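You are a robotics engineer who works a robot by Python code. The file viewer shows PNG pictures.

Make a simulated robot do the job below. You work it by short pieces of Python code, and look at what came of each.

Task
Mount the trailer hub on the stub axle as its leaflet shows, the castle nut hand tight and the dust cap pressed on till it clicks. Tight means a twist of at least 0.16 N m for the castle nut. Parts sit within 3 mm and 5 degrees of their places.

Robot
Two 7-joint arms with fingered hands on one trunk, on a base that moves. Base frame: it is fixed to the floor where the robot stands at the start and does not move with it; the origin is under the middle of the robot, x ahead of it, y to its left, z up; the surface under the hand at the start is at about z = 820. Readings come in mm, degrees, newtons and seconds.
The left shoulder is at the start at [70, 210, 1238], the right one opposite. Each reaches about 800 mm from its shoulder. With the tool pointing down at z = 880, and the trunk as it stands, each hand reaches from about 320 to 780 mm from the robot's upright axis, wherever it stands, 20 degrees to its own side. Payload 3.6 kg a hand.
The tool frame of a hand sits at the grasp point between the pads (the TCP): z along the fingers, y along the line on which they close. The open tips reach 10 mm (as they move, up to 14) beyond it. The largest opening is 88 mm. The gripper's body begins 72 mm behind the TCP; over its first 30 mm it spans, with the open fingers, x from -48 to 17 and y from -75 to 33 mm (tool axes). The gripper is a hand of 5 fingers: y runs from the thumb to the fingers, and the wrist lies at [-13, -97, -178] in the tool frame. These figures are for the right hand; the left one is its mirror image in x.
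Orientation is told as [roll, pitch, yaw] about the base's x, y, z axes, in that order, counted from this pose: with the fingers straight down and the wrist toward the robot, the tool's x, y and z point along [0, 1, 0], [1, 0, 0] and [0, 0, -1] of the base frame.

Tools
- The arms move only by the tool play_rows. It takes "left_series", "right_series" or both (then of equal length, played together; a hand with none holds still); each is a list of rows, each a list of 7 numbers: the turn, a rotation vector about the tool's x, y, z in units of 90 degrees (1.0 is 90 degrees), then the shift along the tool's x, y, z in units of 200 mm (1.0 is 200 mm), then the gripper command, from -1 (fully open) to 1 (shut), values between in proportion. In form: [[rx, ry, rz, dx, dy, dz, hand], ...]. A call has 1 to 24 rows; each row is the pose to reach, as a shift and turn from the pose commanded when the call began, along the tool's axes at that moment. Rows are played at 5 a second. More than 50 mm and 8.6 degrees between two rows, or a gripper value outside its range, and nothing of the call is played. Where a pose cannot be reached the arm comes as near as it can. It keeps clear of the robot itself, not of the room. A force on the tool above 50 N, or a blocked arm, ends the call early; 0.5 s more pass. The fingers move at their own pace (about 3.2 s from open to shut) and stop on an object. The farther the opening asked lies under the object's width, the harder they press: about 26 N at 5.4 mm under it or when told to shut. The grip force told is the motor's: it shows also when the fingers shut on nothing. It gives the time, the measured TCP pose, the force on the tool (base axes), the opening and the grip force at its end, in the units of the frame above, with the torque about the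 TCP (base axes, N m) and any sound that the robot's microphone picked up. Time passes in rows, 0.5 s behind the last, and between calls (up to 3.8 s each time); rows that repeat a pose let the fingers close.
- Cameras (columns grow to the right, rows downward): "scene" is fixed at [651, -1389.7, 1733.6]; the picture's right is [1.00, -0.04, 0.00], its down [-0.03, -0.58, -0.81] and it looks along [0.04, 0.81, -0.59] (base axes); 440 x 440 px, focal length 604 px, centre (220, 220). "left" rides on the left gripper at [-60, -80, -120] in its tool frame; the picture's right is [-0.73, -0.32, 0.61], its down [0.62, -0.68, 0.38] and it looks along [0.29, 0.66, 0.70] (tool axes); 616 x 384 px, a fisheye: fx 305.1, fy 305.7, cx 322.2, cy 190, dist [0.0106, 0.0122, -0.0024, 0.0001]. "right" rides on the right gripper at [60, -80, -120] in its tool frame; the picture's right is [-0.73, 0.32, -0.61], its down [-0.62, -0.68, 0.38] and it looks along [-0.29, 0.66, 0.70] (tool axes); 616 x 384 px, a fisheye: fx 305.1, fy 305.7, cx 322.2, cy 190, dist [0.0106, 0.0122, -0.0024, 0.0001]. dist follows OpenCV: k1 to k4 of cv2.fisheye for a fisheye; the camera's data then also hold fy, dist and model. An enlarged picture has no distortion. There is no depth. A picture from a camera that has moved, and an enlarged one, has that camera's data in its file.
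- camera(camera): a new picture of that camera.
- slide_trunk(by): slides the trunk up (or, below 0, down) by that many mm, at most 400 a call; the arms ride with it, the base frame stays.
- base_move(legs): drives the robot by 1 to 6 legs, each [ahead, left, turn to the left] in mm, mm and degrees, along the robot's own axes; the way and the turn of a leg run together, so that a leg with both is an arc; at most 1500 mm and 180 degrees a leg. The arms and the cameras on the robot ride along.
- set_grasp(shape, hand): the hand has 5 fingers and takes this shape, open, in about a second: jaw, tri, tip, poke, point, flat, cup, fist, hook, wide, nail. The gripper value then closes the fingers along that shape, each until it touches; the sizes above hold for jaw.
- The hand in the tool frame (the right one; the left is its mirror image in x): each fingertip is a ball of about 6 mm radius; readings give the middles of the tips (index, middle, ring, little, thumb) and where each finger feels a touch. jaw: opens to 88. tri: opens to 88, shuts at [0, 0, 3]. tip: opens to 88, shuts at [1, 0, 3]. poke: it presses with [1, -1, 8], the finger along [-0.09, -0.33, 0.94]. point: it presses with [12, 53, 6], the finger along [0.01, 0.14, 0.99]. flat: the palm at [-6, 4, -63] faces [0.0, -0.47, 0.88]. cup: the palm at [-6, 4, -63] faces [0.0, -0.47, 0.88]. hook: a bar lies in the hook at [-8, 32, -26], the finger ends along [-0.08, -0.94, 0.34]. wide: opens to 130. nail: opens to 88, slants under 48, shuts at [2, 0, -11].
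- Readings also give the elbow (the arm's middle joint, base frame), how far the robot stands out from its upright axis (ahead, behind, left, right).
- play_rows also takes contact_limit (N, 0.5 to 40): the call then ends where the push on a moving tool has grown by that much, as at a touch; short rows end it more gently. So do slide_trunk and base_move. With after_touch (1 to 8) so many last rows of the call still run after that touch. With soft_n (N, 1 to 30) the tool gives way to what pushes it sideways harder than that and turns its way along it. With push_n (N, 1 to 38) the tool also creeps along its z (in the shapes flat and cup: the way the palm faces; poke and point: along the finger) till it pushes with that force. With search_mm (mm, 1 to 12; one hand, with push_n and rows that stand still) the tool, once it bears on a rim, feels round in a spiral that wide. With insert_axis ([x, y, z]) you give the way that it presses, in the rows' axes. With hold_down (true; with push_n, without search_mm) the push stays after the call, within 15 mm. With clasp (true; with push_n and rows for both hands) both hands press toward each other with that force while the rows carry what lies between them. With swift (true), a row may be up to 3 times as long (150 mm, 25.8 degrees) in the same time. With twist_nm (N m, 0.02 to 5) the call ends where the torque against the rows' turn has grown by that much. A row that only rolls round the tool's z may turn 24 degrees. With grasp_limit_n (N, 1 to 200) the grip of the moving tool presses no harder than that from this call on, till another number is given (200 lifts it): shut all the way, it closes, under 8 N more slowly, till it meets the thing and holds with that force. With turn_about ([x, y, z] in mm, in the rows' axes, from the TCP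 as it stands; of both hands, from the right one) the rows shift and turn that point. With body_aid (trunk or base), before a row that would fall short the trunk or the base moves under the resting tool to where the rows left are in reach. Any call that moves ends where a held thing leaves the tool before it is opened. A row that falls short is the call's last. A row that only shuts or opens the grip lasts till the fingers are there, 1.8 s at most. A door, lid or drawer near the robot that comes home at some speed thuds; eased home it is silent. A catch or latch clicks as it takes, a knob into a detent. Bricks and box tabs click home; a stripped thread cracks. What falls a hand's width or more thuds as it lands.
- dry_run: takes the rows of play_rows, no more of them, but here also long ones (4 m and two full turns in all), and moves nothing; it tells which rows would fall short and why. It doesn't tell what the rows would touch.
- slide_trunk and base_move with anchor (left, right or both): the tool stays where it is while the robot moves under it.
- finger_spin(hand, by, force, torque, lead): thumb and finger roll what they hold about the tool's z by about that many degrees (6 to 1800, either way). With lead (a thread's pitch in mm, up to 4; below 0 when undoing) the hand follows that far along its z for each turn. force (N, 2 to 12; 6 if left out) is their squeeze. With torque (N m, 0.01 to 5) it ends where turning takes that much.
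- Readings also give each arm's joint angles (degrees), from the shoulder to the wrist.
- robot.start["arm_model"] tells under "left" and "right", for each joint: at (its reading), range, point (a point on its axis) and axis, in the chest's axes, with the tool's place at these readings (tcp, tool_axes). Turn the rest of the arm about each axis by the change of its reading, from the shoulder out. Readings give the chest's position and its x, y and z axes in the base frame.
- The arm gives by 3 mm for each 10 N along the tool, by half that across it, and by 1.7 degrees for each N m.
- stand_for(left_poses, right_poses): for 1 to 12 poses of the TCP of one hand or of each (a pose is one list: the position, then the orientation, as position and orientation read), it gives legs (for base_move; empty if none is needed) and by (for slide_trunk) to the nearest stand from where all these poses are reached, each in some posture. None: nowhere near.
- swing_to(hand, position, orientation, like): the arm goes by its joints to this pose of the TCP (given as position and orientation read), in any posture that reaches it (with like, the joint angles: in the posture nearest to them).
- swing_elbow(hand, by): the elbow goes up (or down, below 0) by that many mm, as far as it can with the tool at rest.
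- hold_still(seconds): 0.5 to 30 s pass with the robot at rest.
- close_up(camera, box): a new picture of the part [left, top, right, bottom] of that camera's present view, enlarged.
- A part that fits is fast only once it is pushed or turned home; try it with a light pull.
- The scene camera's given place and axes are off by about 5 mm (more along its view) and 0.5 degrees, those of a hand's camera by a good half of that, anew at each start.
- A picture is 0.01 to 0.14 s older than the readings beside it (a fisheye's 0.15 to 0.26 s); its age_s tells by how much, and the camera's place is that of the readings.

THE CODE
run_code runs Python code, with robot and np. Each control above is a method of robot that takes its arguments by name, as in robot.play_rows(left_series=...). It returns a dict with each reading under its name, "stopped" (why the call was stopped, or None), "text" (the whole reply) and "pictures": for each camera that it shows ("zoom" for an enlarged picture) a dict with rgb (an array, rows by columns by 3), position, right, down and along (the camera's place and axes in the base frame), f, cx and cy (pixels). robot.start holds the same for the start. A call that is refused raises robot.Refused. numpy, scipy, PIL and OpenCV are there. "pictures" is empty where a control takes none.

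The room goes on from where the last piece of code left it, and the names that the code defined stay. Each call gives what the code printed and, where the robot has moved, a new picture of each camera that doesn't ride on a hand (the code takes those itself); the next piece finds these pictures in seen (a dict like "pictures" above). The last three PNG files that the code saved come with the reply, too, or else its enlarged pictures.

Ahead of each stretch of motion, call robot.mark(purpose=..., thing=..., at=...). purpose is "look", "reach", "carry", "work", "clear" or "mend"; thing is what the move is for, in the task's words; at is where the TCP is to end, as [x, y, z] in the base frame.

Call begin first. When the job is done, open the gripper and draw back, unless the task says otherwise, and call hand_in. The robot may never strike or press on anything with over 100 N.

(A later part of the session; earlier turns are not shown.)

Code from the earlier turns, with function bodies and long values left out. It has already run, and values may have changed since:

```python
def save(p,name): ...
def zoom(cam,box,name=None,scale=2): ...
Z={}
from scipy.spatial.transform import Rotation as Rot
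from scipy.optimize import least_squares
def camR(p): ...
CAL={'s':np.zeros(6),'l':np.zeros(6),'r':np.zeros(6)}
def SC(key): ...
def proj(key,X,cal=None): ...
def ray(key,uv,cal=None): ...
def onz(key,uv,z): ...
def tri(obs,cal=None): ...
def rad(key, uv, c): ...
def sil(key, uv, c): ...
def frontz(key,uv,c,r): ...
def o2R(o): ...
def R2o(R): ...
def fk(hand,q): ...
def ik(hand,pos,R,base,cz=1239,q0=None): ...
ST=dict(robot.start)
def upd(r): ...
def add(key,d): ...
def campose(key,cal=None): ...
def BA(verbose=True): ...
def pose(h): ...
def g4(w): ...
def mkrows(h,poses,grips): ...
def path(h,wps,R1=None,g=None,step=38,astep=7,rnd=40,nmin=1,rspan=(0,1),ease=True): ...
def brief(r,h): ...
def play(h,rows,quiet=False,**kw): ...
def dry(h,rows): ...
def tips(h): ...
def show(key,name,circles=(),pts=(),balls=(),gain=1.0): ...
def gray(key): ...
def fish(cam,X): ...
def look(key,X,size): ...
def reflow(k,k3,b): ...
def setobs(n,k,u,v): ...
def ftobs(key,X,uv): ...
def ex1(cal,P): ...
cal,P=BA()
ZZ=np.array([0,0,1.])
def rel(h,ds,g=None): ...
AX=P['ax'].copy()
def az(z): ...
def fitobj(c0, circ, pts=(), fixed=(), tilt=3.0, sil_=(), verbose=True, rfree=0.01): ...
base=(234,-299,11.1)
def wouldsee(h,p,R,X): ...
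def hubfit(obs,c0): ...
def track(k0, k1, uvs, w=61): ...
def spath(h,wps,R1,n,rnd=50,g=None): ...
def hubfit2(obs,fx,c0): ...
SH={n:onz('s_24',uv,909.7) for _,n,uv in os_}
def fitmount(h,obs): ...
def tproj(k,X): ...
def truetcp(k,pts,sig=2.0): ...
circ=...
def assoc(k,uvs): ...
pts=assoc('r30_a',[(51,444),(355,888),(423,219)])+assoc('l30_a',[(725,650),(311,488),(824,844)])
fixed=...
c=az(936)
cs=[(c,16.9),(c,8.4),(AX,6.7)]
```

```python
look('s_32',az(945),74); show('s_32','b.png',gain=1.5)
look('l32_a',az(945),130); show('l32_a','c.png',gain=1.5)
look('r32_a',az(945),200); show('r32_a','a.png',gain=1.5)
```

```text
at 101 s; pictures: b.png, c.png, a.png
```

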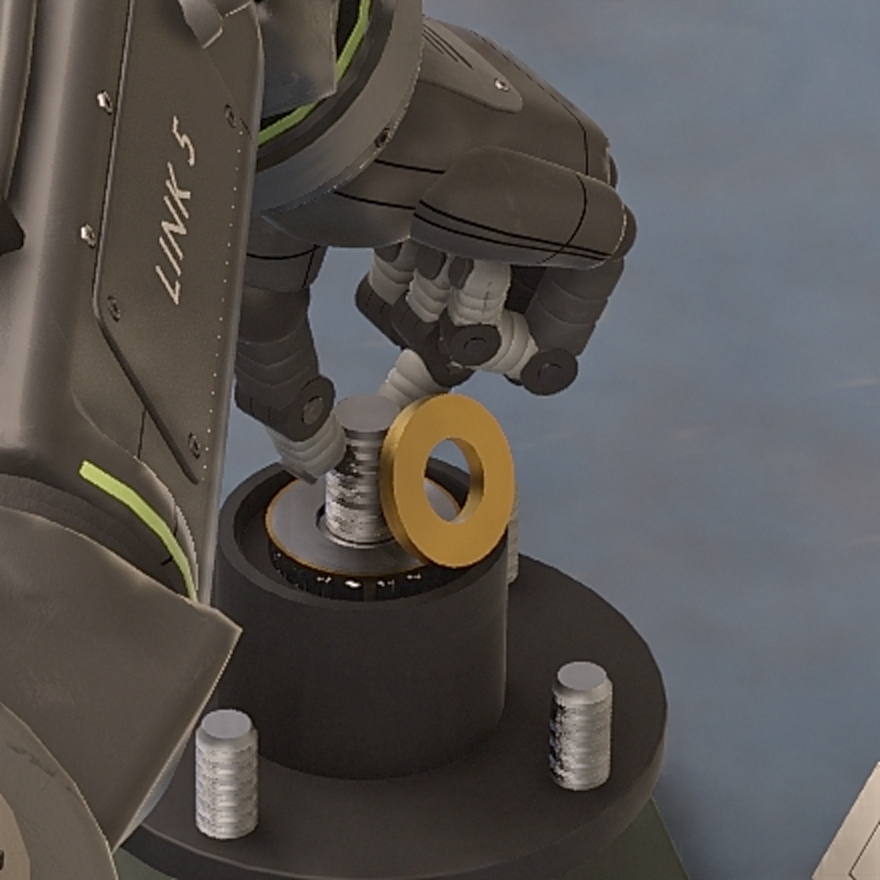

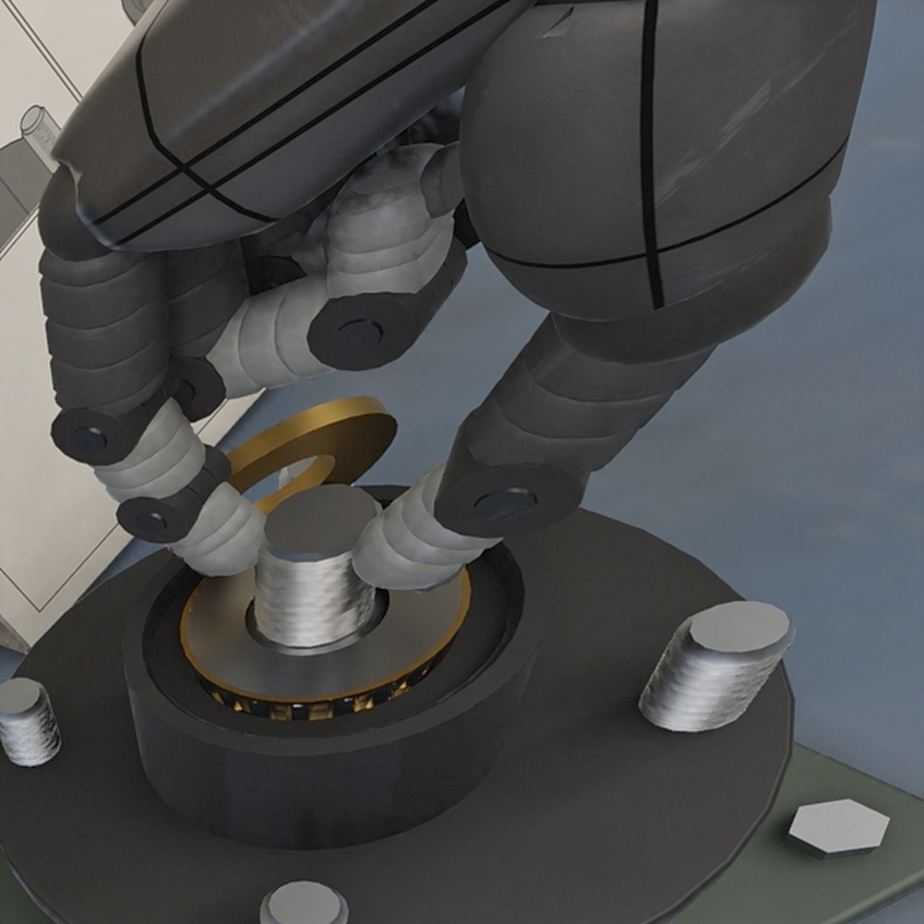

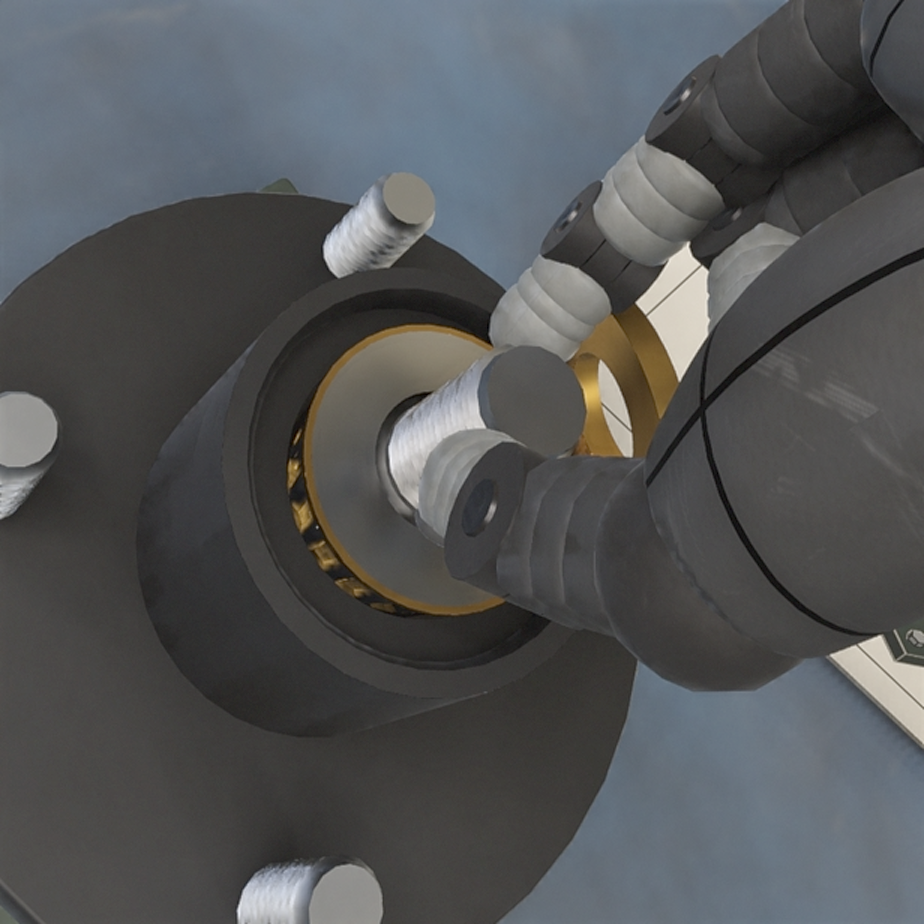

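```python
robot.mark(purpose='mend',thing='washer',at=[710,-213,951])
r=upd(robot.hold_still(seconds=2.0)); brief(r,'right')
look('s_32',az(935),74); show('s_32','b.png',gain=1.5)
look('l32_a',az(945),130); show('l32_a','c.png',gain=1.5)
look('r32_a',az(945),200); show('r32_a','a.png',gain=1.5)
```

```text
clock: 103.1
right_position: [710.1, -211.4, 952.9]
right_orientation: [8.1, 0.3, 36.3]
right_wrist_force: [-0.1, -0.1, 0.1]
right_mean force: [0.08, 0.03, -0.04]
right_wrist_torque: [0.0, -0.02, 0.02]
right_opening: 21.2
right_gripper_force: 0.1
right_shape: tip
right_fingertips: [[0.0, 15.9, 3.6], [-7.5, -2.8, -39.3], [-21.3, -5.7, -47.4], [-31.4, -7.0, -52.1], [-0.3, -16.7, 2.0]]
right_joint angles: [57.3, 32.6, -72.6, 112.2, 40.7, -69.0, 53.6]
right_elbow: [597.1, -587.2, 1098.5]
chest position: [234.5, -298.2, 1239.7]
at 103 s; pictures: scene, b.png, c.png, a.png
```

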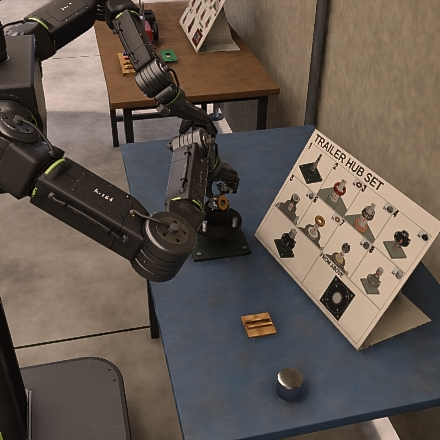

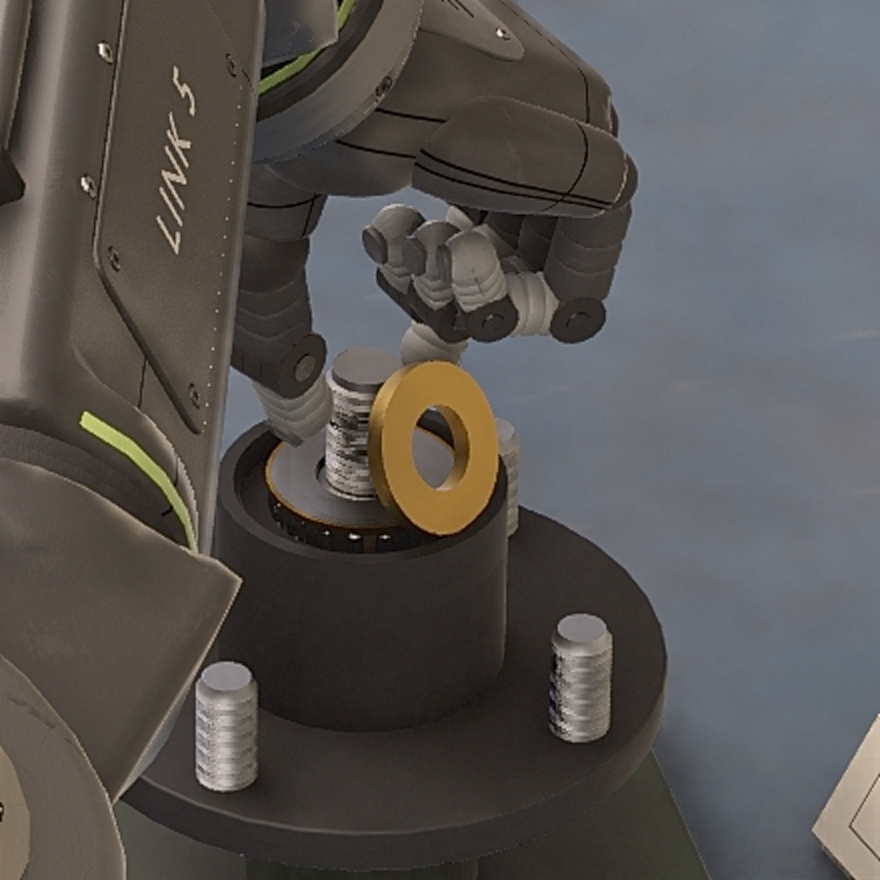

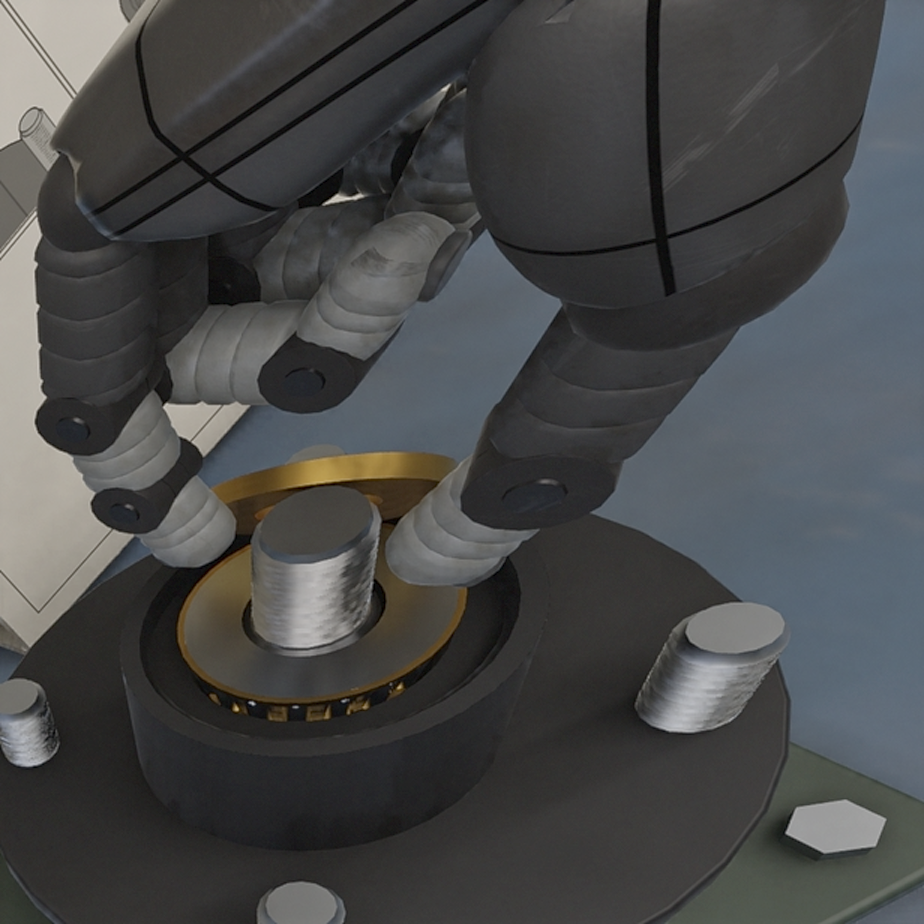

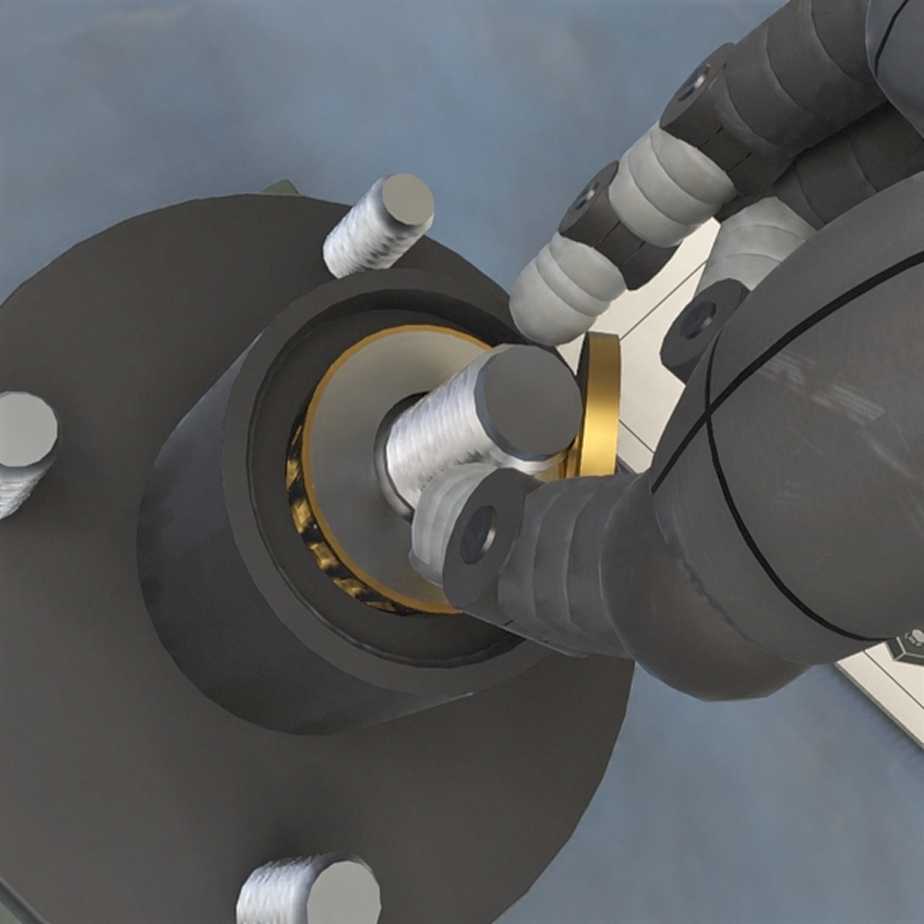

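```python
t30=truetcp('r30_a',[(SH['S1'],(51,444)),(SH['S2'],(355,888)),(SH['S4'],(423,219))]); print(t30)
t32=truetcp('r32_a',[(SH['S1'],(18,428)),(SH['S2'],(344,905)),(SH['S4'],(408,199))]); print(t32, t32-t30)
t32=truetcp('r32_a',[(SH['S1'],(18,428)),(SH['S2'],(344,905)),(SH['S4'],(408,199)),(AX,(533,400))]); print(t32)
def station(k,pts):
    st='#'+k.split('_')[0]
    def f(x):
        cal=dict(CAL); cal[st]=x
        return np.concatenate([x/np.array([2,2,2,.25,.25,.25])]+[(proj(k,X,cal)[0]-uv)/1.5 for X,uv in pts])
    s=least_squares(f,np.zeros(6)); CAL[st]=s.x; print(st,s.x.round(2),s.fun[6:].round(1))
station('r32_a',[(SH['S1'],(18,428)),(SH['S2'],(344,905)),(SH['S4'],(408,199)),(AX,(533,400))])
station('l32_a',[(SH['S2'],(735,627)),(SH['S1'],(301,903)),(SH['S4'],(17,695)),(P['B4'],(836,826)),(AX,(317,521))])
def ring3(x,r,dz):
    az_,el=np.radians(x[3:5]); n=np.array([np.cos(az_)*np.cos(el),np.sin(az_)*np.cos(el),np.sin(el)]); e1=np.array([-np.sin(az_),np.cos(az_),0]); e2=np.cross(n,e1)
    a=np.linspace(0,2*np.pi,721); return x[:3]+dz*n+r*(np.outer(np.cos(a),e1)+np.outer(np.sin(a),e2))
def cdist(e,q):
    out=[]
    for uv in q:
        i=np.argmin(((e[:-1]-uv)**2).sum(1)); t=e[i+1]-e[i]; t/=np.linalg.norm(t); d=np.array(uv)-e[i]; out.append(d[0]*t[1]-d[1]*t[0])
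    return np.array(out)
ob=[('s_32',16.85,2,[(441,361),(475,380),(494,420),(498,450),(486,500),(445,534),(405,512),(383,450),(397,390)]),('s_32',8.4,2,[(439,404),(463,420),(469,450),(443,490),(418,473),(412,445)]),
('l32_a',16.85,-2,[(230,504),(280,491),(380,479),(430,479)]),('l32_a',16.85,2,[(215,485),(270,466),(340,455),(400,453),(450,459)]),
('r32_a',16.85,-2,[(589,345),(587,400),(581,465)]),('r32_a',16.85,2,[(621,350),(619,410),(614,470)])]
s=least_squares(lambda x:np.concatenate([cdist(proj(k,ring3(x,r,dz)),q) for k,r,dz,q in ob]),np.r_[720,-225,942,-48,18]); WX=s.x; print(WX.round(1),(WX[:3]-AX).round(1),s.fun.round(1))
for k,nm in (('s_32','a.png'),('l32_a','b.png')):
    show(k,nm,pts=list(ring3(WX,16.85,2)[::30])+list(ring3(WX,16.85,-2)[::30]),gain=1.4)
```

```text
true-read [-1.98  1.51 -1.28  0.07 -0.   -0.2 ] res [ 0.1 -0.2 -0.6 -0.   0.5  0.2]
[ 708.51566573 -211.38735406  965.91990875]
true-read [-0.76 -0.72 -0.19  0.03 -0.05 -0.09] res [-0.3  0.3 -0.3 -0.2  0.8  0. ]
[ 709.33791682 -212.12333533  952.71246614] [  0.82225109  -0.73598127 -13.20744261]
true-read [-0.67 -1.1   0.13  0.31  0.13 -0.09] res [-1.   0.3 -1.  -1.3 -0.1  0.1  1.9  0.9]
[ 709.43454327 -212.50193961  953.02749921]
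#r32 [ 0.36  1.02 -0.92  0.25 -0.21  0.29] [-1.   0.5 -0.7 -1.3 -0.  -0.1  1.7  0.9]
#l32 [-2.42 -0.48 -0.23  0.09  0.   -0.06] [-3.1  2.  -0.5  1.4 -1.2  0.3  1.9 -1.5  2.7 -2.3]
[ 722.4 -221.5  940.3  -38.6   24.4] [ 12.9  -8.2 -13.6] [-0.3 -0.4  0.1 -0.2  0.8 -1.1  0.4 -0.2  0.7 -0.3 -0.7  0.4 -0.1 -0.6
 -0.2 -2.  -1.9 -1.3  1.   1.5  1.9  0.7 -0.9  0.2 -0.2  0.1  0.3  0.6
 -0.2  0. ]
at 103 s; pictures: a.png, b.png
```

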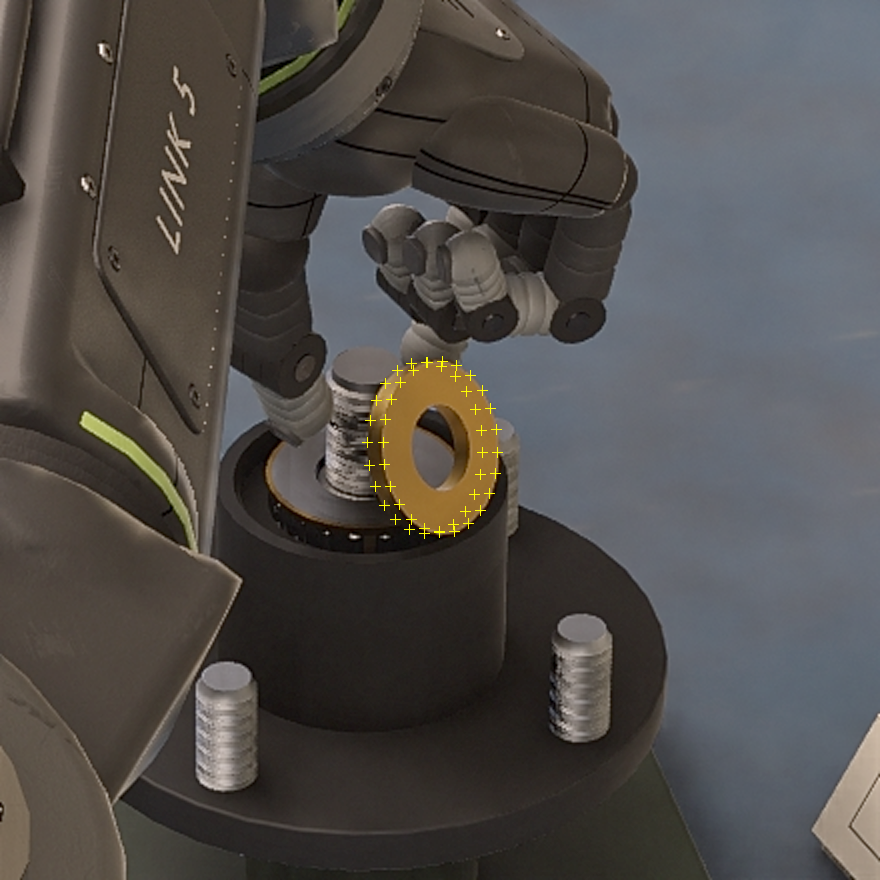

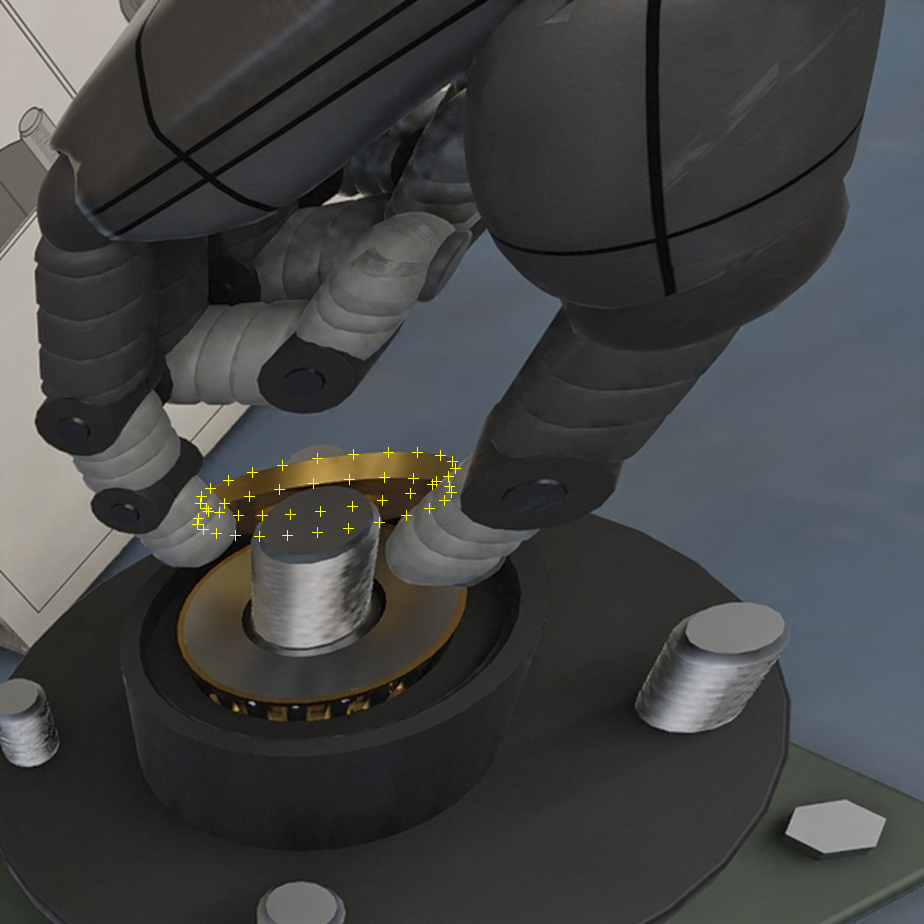

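```python
yw=WX[3]+90
R1=o2R([42,0,yw]); ball=np.array([0,-1.2,3.0])
t1=WX[:3]-R1@ball
for y2 in (yw,70,85):
    R2=o2R([42-(90-WX[4]),0,y2])
    dry('right',mkrows('right',[(t1,R1),(t1+[2,-2,45],R1),(az(985),R2),(az(937),R2)],[0]*4))
    q=np.array(ST['right_joint angles'])
    for x,Rr in ((t1,R1),(az(985),R2),(az(937),R2)):
        q,e,el=ik('right',x,Rr,base,q0=q); print(q.round(),round(e,1),el.round())
```

```text
4 every row is in reach
right fingertips at the last pose, as now bent (base frame): [[720.0, -202.0, 935.0], [700.0, -211.0, 976.0], [706.0, -219.0, 989.0], [711.0, -224.0, 998.0], [699.0, -228.0, 936.0]]
[ 53.  36. -67.  87. 101. -48.   3.] 0.0 [ 285. -370. -148.]
[ 103.   18. -120.  116.   42.  -65.   69.] 0.0 [ 362. -282.   53.]
[  92.   19. -118.  113.   33.  -66.   68.] 0.0 [ 366. -285.   -1.]
4 every row is in reach
right fingertips at the last pose, as now bent (base frame): [[716.0, -199.0, 935.0], [699.0, -214.0, 976.0], [707.0, -220.0, 989.0], [714.0, -223.0, 998.0], [704.0, -230.0, 936.0]]
[ 53.  36. -67.  87. 101. -48.   3.] 0.0 [ 285. -370. -148.]
[  88.   30. -105.  118.   39.  -58.   38.] 0.0 [ 345. -341.  -16.]
[  76.   31. -101.  114.   31.  -59.   35.] 0.0 [ 337. -342.  -70.]
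4 every row is in reach
right fingertips at the last pose, as now bent (base frame): [[712.0, -198.0, 935.0], [700.0, -216.0, 976.0], [709.0, -220.0, 989.0], [716.0, -222.0, 998.0], [708.0, -231.0, 936.0]]
[ 53.  36. -67.  87. 101. -48.   3.] 0.0 [ 285. -370. -148.]
[ 79.  36. -94. 116.  47. -52.  11.] 0.0 [ 327. -366.  -54.]
[ 68.  35. -90. 113.  40. -51.   8.] 0.0 [ 315. -362. -101.]
at 103 s; pictures: scene
```

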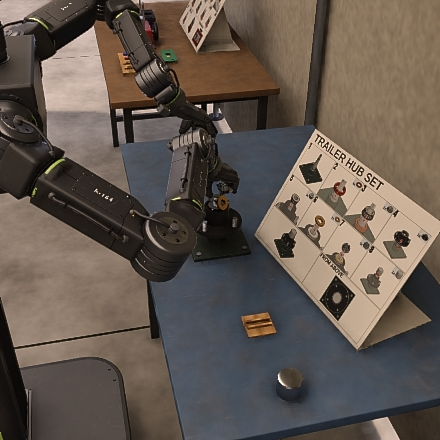

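```python
robot.mark(purpose='mend',thing='washer',at=t1.round().tolist())
p,R=pose('right')
rows=rel('right',[[0,0,0]]*4,g=g4(54))+path('right',[p+[7,-4,-2]],R1,g=g4(54))
r=play('right',rows)
look('s_33',az(940),74); show('s_33','b.png',pts=list(ring3(WX,16.85,2)[::30]),gain=1.5)
look('l33_a',az(945),130); show('l33_a','c.png',gain=1.5)
look('r33_a',az(940),220); show('r33_a','a.png',gain=1.5)
```

```text
clock: 106.5
right_position: [716.3, -215.6, 951.6]
right_orientation: [42.0, -0.4, 51.2]
right_wrist_force: [0.1, 1.0, -0.5]
right_wrist_torque: [0.02, 0.01, 0.03]
right_opening: 52.7
right_gripper_force: 0.1
right_shape: tip
right_fingertips: [[0.3, 32.9, 3.1], [-7.5, -2.8, -39.3], [-21.3, -5.7, -47.4], [-31.4, -7.0, -52.1], [0.0, -34.3, 1.8]]
right_joint angles: [49.5, 35.8, -61.4, 91.7, 94.7, -50.3, 8.4]
right_elbow: [578.8, -608.7, 1080.4]
right joints allow a turn about the tool's z of: [130.0, -60.0]
chest position: [234.6, -298.5, 1239.7]
at 106 s; pictures: scene, b.png, c.png, a.png
```

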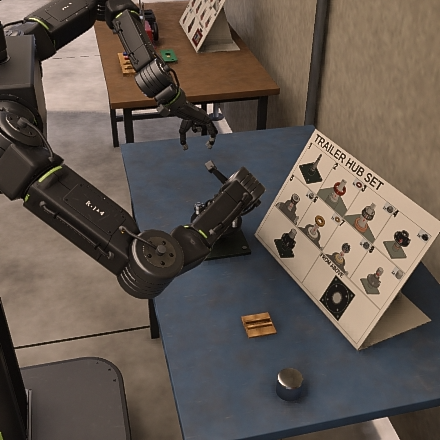

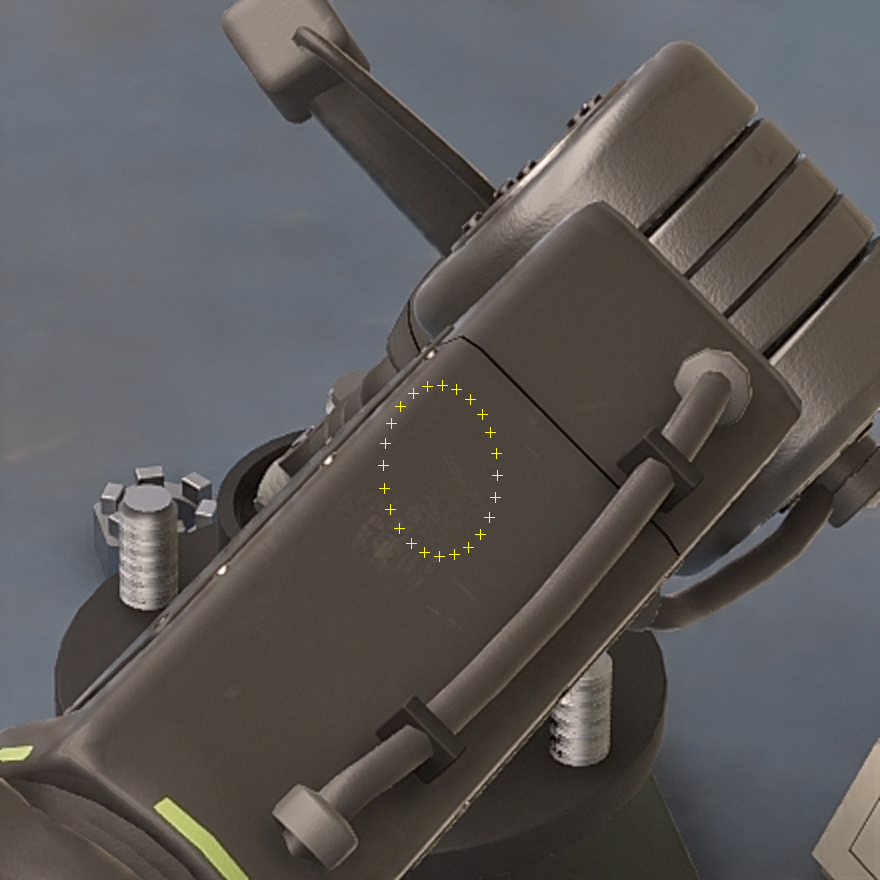

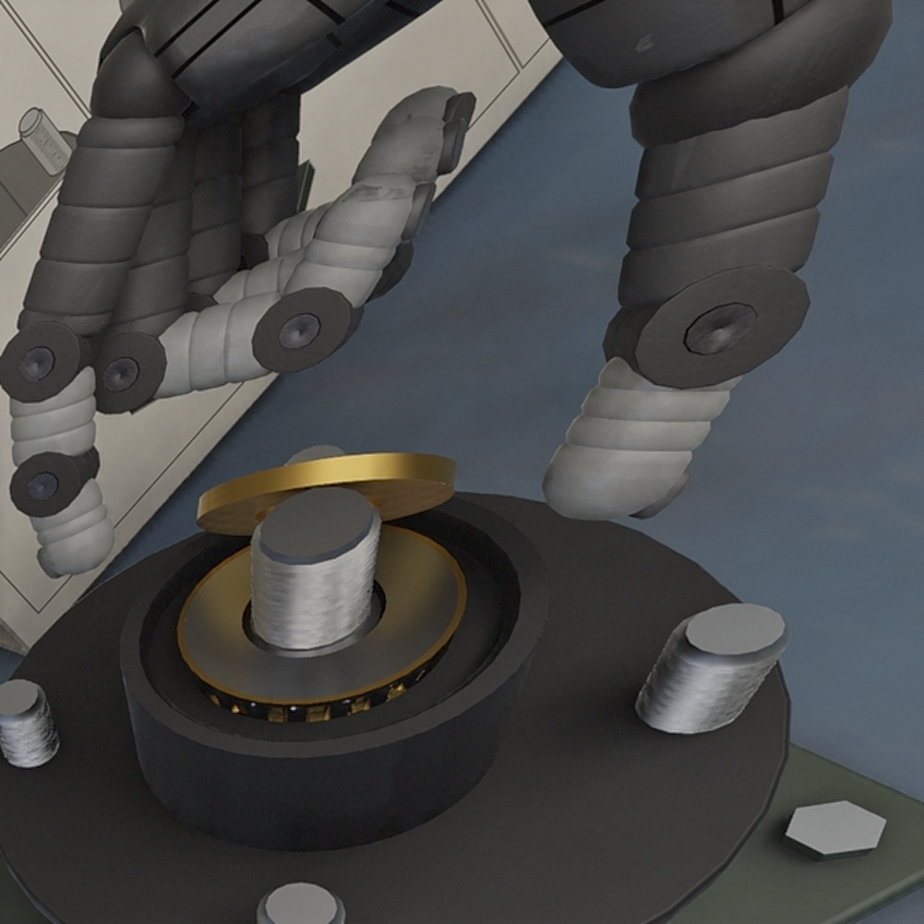

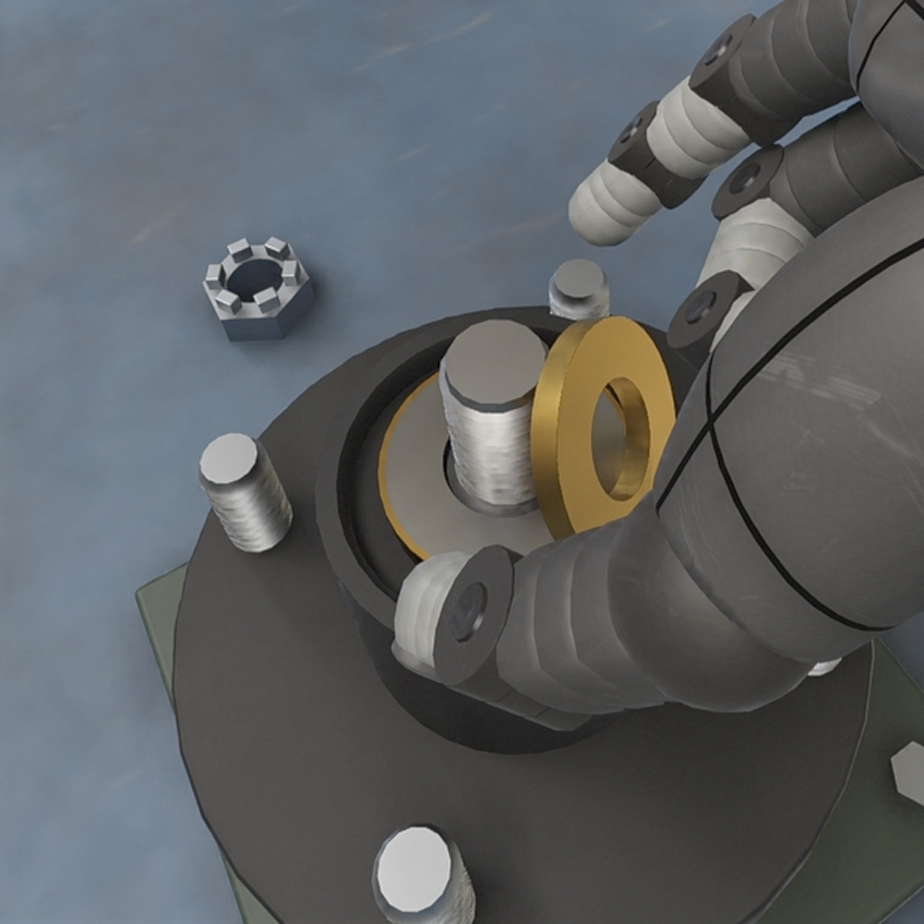

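```python
pr=[(SH['S1'],(229,458)),(SH['S2'],(414,869)),(SH['S4'],(579,278)),(AX,(497,362)),(P['nut'],tuple(np.mean([(238,246),(277,245),(291,269),(266,295),(227,298),(213,272)],0)))]
tt=truetcp('r33_a',pr); print(tt)
station('r33_a',pr)
pl=[(SH['S2'],(735,628)),(SH['S1'],(301,905)),(SH['S4'],(17,696)),(P['B4'],(836,827)),(AX,(317,522))]
station('l33_a',pl)
ob=[o for o in ob if o[0]=='s_32']+[('l33_a',16.85,-2,[(205,514),(230,504),(280,491),(380,480),(430,480)]),('l33_a',16.85,2,[(215,486),(270,467),(340,456),(400,453),(450,459)]),
('r33_a',16.85,2,[(617,316),(650,335),(672,385),(585,335),(565,375),(555,450),(570,525)]),('r33_a',8.4,2,[(622,378),(645,400),(650,440),(620,501),(596,472),(592,435),(603,392)])]
s=least_squares(lambda x:np.concatenate([cdist(proj(k,ring3(x,r,dz)),q) for k,r,dz,q in ob]),WX); WX=s.x; print(WX.round(1),s.fun.round(1))
p,R=pose('right')
for a,b in (((76,541),(603,211)),((605,482),(445,608))):
    X=tri([('l33_a',)+a,('r33_a',)+b]); print(X.round(1),(R.T@(X-tt)).round(1),(proj('l33_a',X)[0]-a).round(1))
print('washer in tool',R.T@(WX[:3]-tt))
```

```text
true-read [-0.17 -0.07 -1.12 -0.13  0.11 -0.06] res [-0.8 -0.5 -0.5 -0.5  0.9 -0.5  0.6  0.7 -0.1  1.3]
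[ 716.13393499 -215.66994478  950.48261423]
#r33 [ 0.03  0.63 -0.71 -0.15 -0.09  0.06] [-0.8 -0.4 -0.3 -0.4  0.9 -0.7  0.5  0.7 -0.2  1.1]
#l33 [-2.49 -0.67  0.17  0.09  0.03 -0.05] [-3.   2.2 -0.5  0.9 -1.3  0.3  1.9 -1.5  2.7 -2.1]
[ 722.2 -221.9  940.6  -39.4   25.1] [-0.6 -0.9  0.1 -0.1  0.9 -0.9  1.8  2.   2.5 -0.5 -1.3 -0.1  0.   0.7
  1.5 -0.1 -1.5 -0.9 -0.9  0.8  1.1  1.7  0.8  0.2 -0.4  0.7  0.4 -0.2
 -0.4 -1.3 -2.  -1.7  1.9  0.2  1.5  0.2 -0.1  0.3  1. ]
[ 735.1 -188.7  949.3] [ 0.6 32.9  2.5] [3.4 2.3]
[ 693.8 -240.   948.9] [  0.7 -32.9   2.4] [0.9 0.2]
washer in tool [-13.00875564  -1.12350746   1.61780892]
at 106 s; pictures: none, as the robot has not moved
```

```python
d=R@np.array([-13.2,0.1,-1.3])
r=play('right',rel('right',[d*t for t in (.2,.5,.8,1)],g=g4(44)),quiet=True); print(r['right_position'],r['right_wrist_force'],r['right_opening'],r['right_fingertips'])
Z['l34_a']=None; look('l34_a',az(945),130); show('l34_a','c.png',gain=1.5)
look('r34_a',az(940),220); show('r34_a','a.png',gain=1.5)
```

```text
[724.7, -222.7, 944.4] [-0.3, 0.6, -0.5] 43.1 [[-0.1, 28.3, 3.6], [-7.5, -2.8, -39.3], [-20.5, -6.3, -45.7], [-30.1, -6.4, -52.1], [0.8, -27.2, 2.0]]
at 108 s; pictures: scene, c.png, a.png
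```

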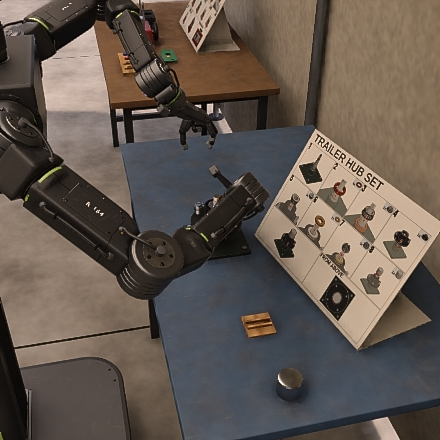

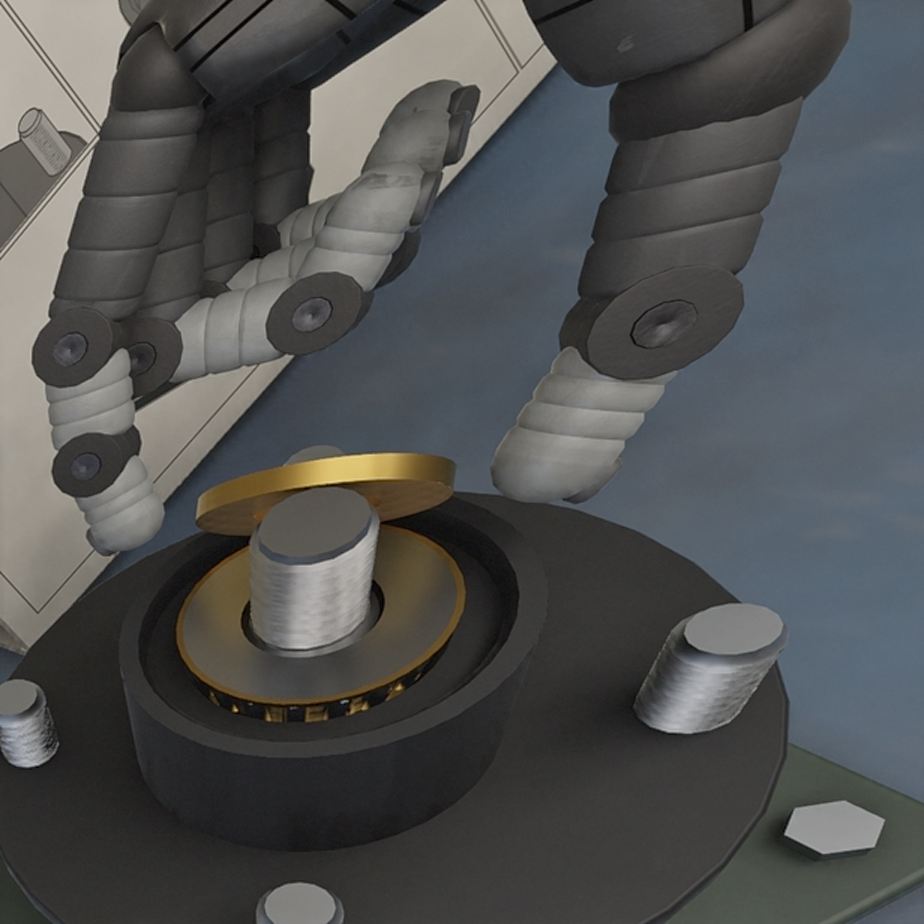

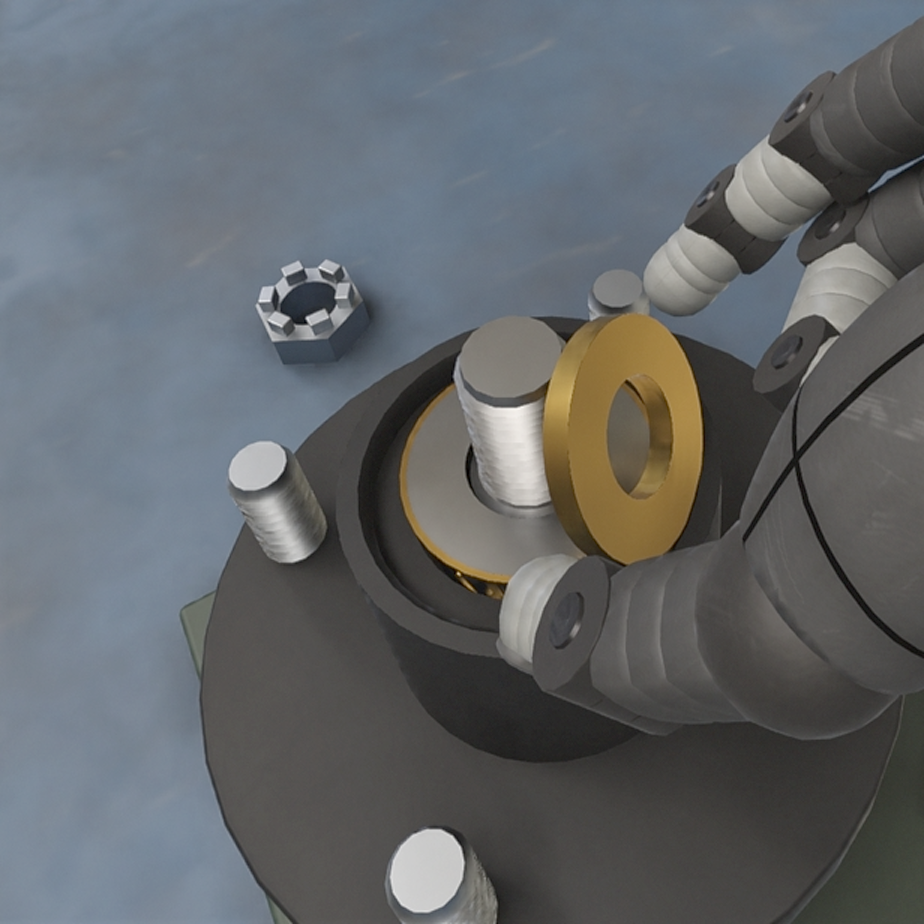

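```python
pr=[(SH['S1'],(258,466)),(SH['S2'],(427,871)),(SH['S4'],(617,289)),(AX,(512,358)),(P['nut'],tuple(np.mean([(292,269),(331,268),(343,291),(319,318),(280,321),(267,294)],0)))]
tt=truetcp('r34_a',pr); p,R=pose('right'); print('washer in tool',R.T@(WX[:3]-tt))
def toolring(k,obs,x0):
    # ring pose in the tool frame; angles are told in base axes
    R=Z[k]['tool'][1]
    def pts(x,r,dz): return x[:3]+ring3(np.r_[0,0,0,x[3:5]],r,dz)@R
    s=least_squares(lambda x:np.concatenate([cdist(tproj(k,pts(x,r,dz)),q) for r,dz,q in obs]),x0); print(s.x.round(1),np.abs(s.fun).max().round(1)); return s.x
toolring('r34_a',[(16.85,2,[(633,313),(670,333),(695,385),(704,440),(692,515),(665,555),(600,548),(574,490),(568,430),(580,365),(603,327)]),(8.4,2,[(640,374),(665,397),(674,440),(642,499),(615,472),(607,430),(618,390)])],np.r_[0,-1,3,-39,25])
station('r34_a',pr); station('l34_a',[(X,(uv[0]-1.5,uv[1])) for X,uv in pl])
for a,b in (((127,518),(680,280)),((546,466),(552,612))):
    X=tri([('l34_a',)+a,('r34_a',)+b]); print((R.T@(X-tt)).round(1),(proj('l34_a',X)[0]-a).round(1))
```

```text
true-read [-1.31  0.55 -0.09  0.05  0.11 -0.11] res [-0.8 -0.3 -0.6 -0.7  1.4 -0.6  0.4  1.1 -0.4  0.6]
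washer in tool [-1.66430739 -0.5585697   3.53738143]
[ -1.4  -0.8   3.1 -38.2  25.9] 1.8
#r34 [-0.77  1.18 -1.18  0.03 -0.14  0.08] [-0.8 -0.2 -0.2 -0.6  1.3 -0.9  0.2  1.  -0.5  0.7]
#l34 [-2.13 -0.73  0.12  0.09  0.04 -0.04] [-3.   2.2 -0.5  1.  -1.2  0.3  1.9 -1.5  2.6 -2.2]
[ 0.5 27.3  2.6] [1.5 1. ]
[ -0.2 -27.2   3. ] [1.3 0.3]
at 108 s; pictures: none, as the robot has not moved
```

```python
d=R@np.array([-1.7,0.2,0.4])
r=play('right',rel('right',[d]*2)+rel('right',[d]*4,g=g4(20)),grasp_limit_n=7)
look('l35_a',az(945),130); show('l35_a','c.png',gain=1.5)
look('r35_a',az(940),220); show('r35_a','a.png',gain=1.5)
```

```text
clock: 109.7
right_position: [727.1, -223.0, 941.5]
right_orientation: [42.0, -0.2, 51.1]
right_wrist_force: [-0.4, 0.3, 0.3]
right_mean force: [-0.11, 0.22, 0.09]
right_wrist_torque: [-0.03, 0.02, -0.01]
right_opening: 28.4
right_gripper_force: 6.8
right_shape: tip
right_fingertips: [[0.1, 21.8, 2.8], [-6.6, -2.5, -45.8], [-20.9, -5.9, -52.1], [-30.5, -6.7, -57.0], [0.0, -21.1, 1.8]]
right_touch: [[0.5, 16.8, 3.7], -, -, -, [1.2, -16.4, 1.9]]
right_joint angles: [48.9, 35.4, -60.7, 88.6, 96.4, -51.1, 4.7]
right_elbow: [573.6, -608.5, 1074.5]
right joints allow a turn about the tool's z of: [130.0, -50.0]
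chest position: [234.7, -298.5, 1239.7]
at 110 s; pictures: scene, c.png, a.png
```

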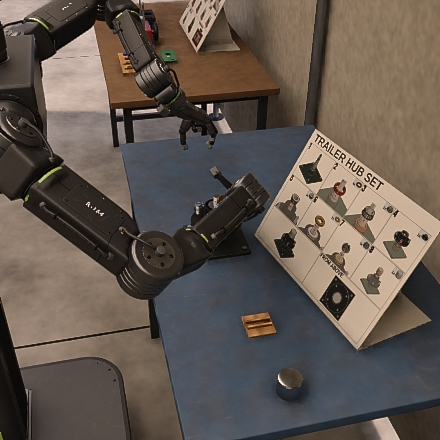

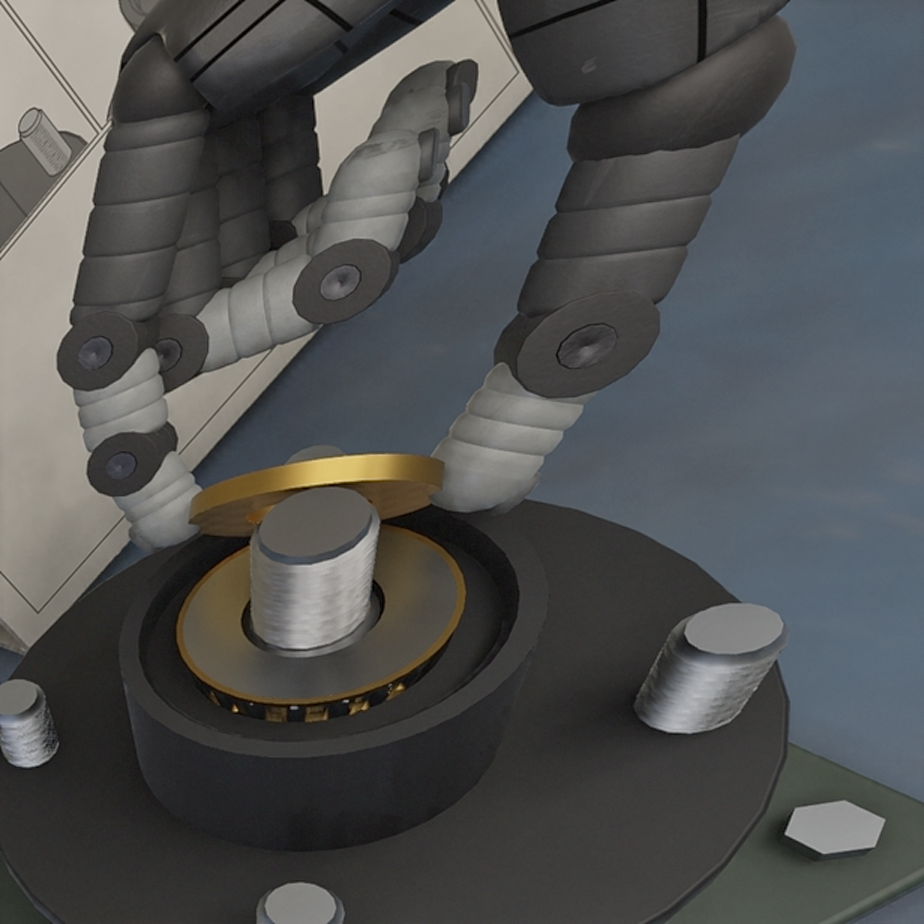

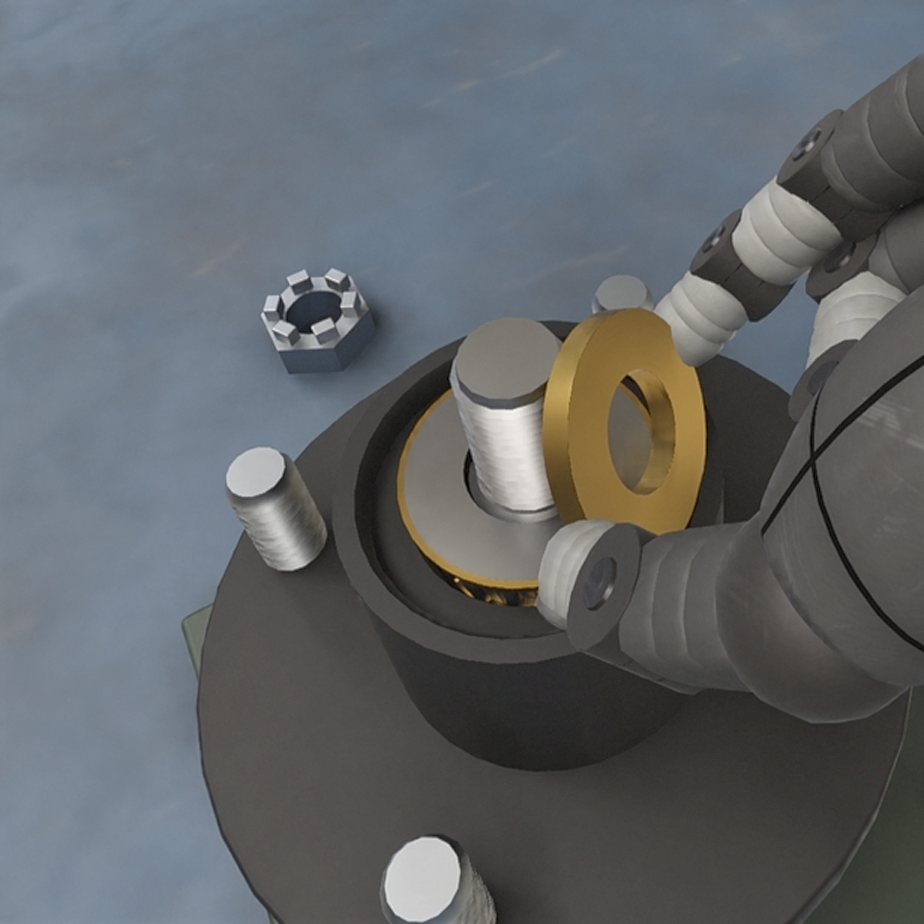

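```python
x=toolring('r35_a',[(16.85,2,[(632,307),(660,318),(703,400),(707,440),(695,505),(574,485),(568,425),(579,360),(602,320)]),(8.4,2,[(640,368),(666,391),(675,435),(643,494),(616,466),(608,425),(618,384)])],np.r_[0,-1,3,-39,25])
def nrm(x): a,e=np.radians(x[3:5]); return np.array([np.cos(a)*np.cos(e),np.sin(a)*np.cos(e),np.sin(e)])
p,R=pose('right'); wt=x[:3]; nt=R.T@nrm(x); print(nt)
def level(Rg,nt):
    n=Rg@nt; ax=np.cross(n,ZZ); return Rot.from_rotvec(ax/np.linalg.norm(ax)*np.arccos(n[2])).as_matrix()@Rg
R2=level(o2R([-23,0,65]),nt); print(R2o(R2))
tg=az(963)-R2@wt
robot.mark(purpose='mend',thing='washer',at=[710,-213,940])
rows=path('right',[p+[1,-1,38],tg+[0,0,14],tg],R2,rnd=8,step=9,astep=8,rspan=(.36,.9))
dry('right',rows)
r=play('right',rows)
c=az(965); cs=[(c,16.9),(c,8.4),(AX,6.7)]
look('r36_a',az(950),200); show('r36_a','a.png',gain=1.4)
look('s_36',az(955),74); show('s_36','b.png',circles=cs,gain=1.4)
look('l36_a',az(950),130); show('l36_a','c.png',gain=1.4)
```

```text
[  2.1   0.7   3.2 -37.8  26.1] 1.5
[-0.37283871  0.01886393 -0.9277044 ]
[-21.89489197  -1.08088761  64.98957541]
17 every row is in reach
right fingertips at the last pose, as now bent (base frame): [[719.0, -196.0, 965.0], [698.0, -213.0, 1013.0], [706.0, -221.0, 1023.0], [711.0, -225.0, 1031.0], [701.0, -234.0, 965.0]]
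clock: 113.5
right_position: [709.7, -214.1, 967.8]
right_orientation: [-22.1, -0.9, 64.9]
right_wrist_force: [-0.5, 0.7, 0.5]
right_wrist_torque: [0.01, 0.0, -0.04]
right_opening: 28.4
right_gripper_force: 7.0
right_shape: tip
right_fingertips: [[-0.8, 20.7, 3.3], [-7.4, -2.2, -48.8], [-21.1, -6.1, -54.7], [-31.1, -4.8, -58.6], [0.0, -21.1, 1.8]]
right_touch: [[0.0, 16.9, 4.1], -, -, -, [1.0, -15.3, 1.4]]
right_joint angles: [64.2, 31.0, -82.0, 117.7, 30.9, -71.7, 27.5]
right_elbow: [615.0, -575.7, 1118.6]
right joints allow a turn about the tool's z of: [20.0, -150.0]
chest position: [234.5, -298.2, 1239.6]
at 113 s; pictures: scene, a.png, b.png, c.png
```

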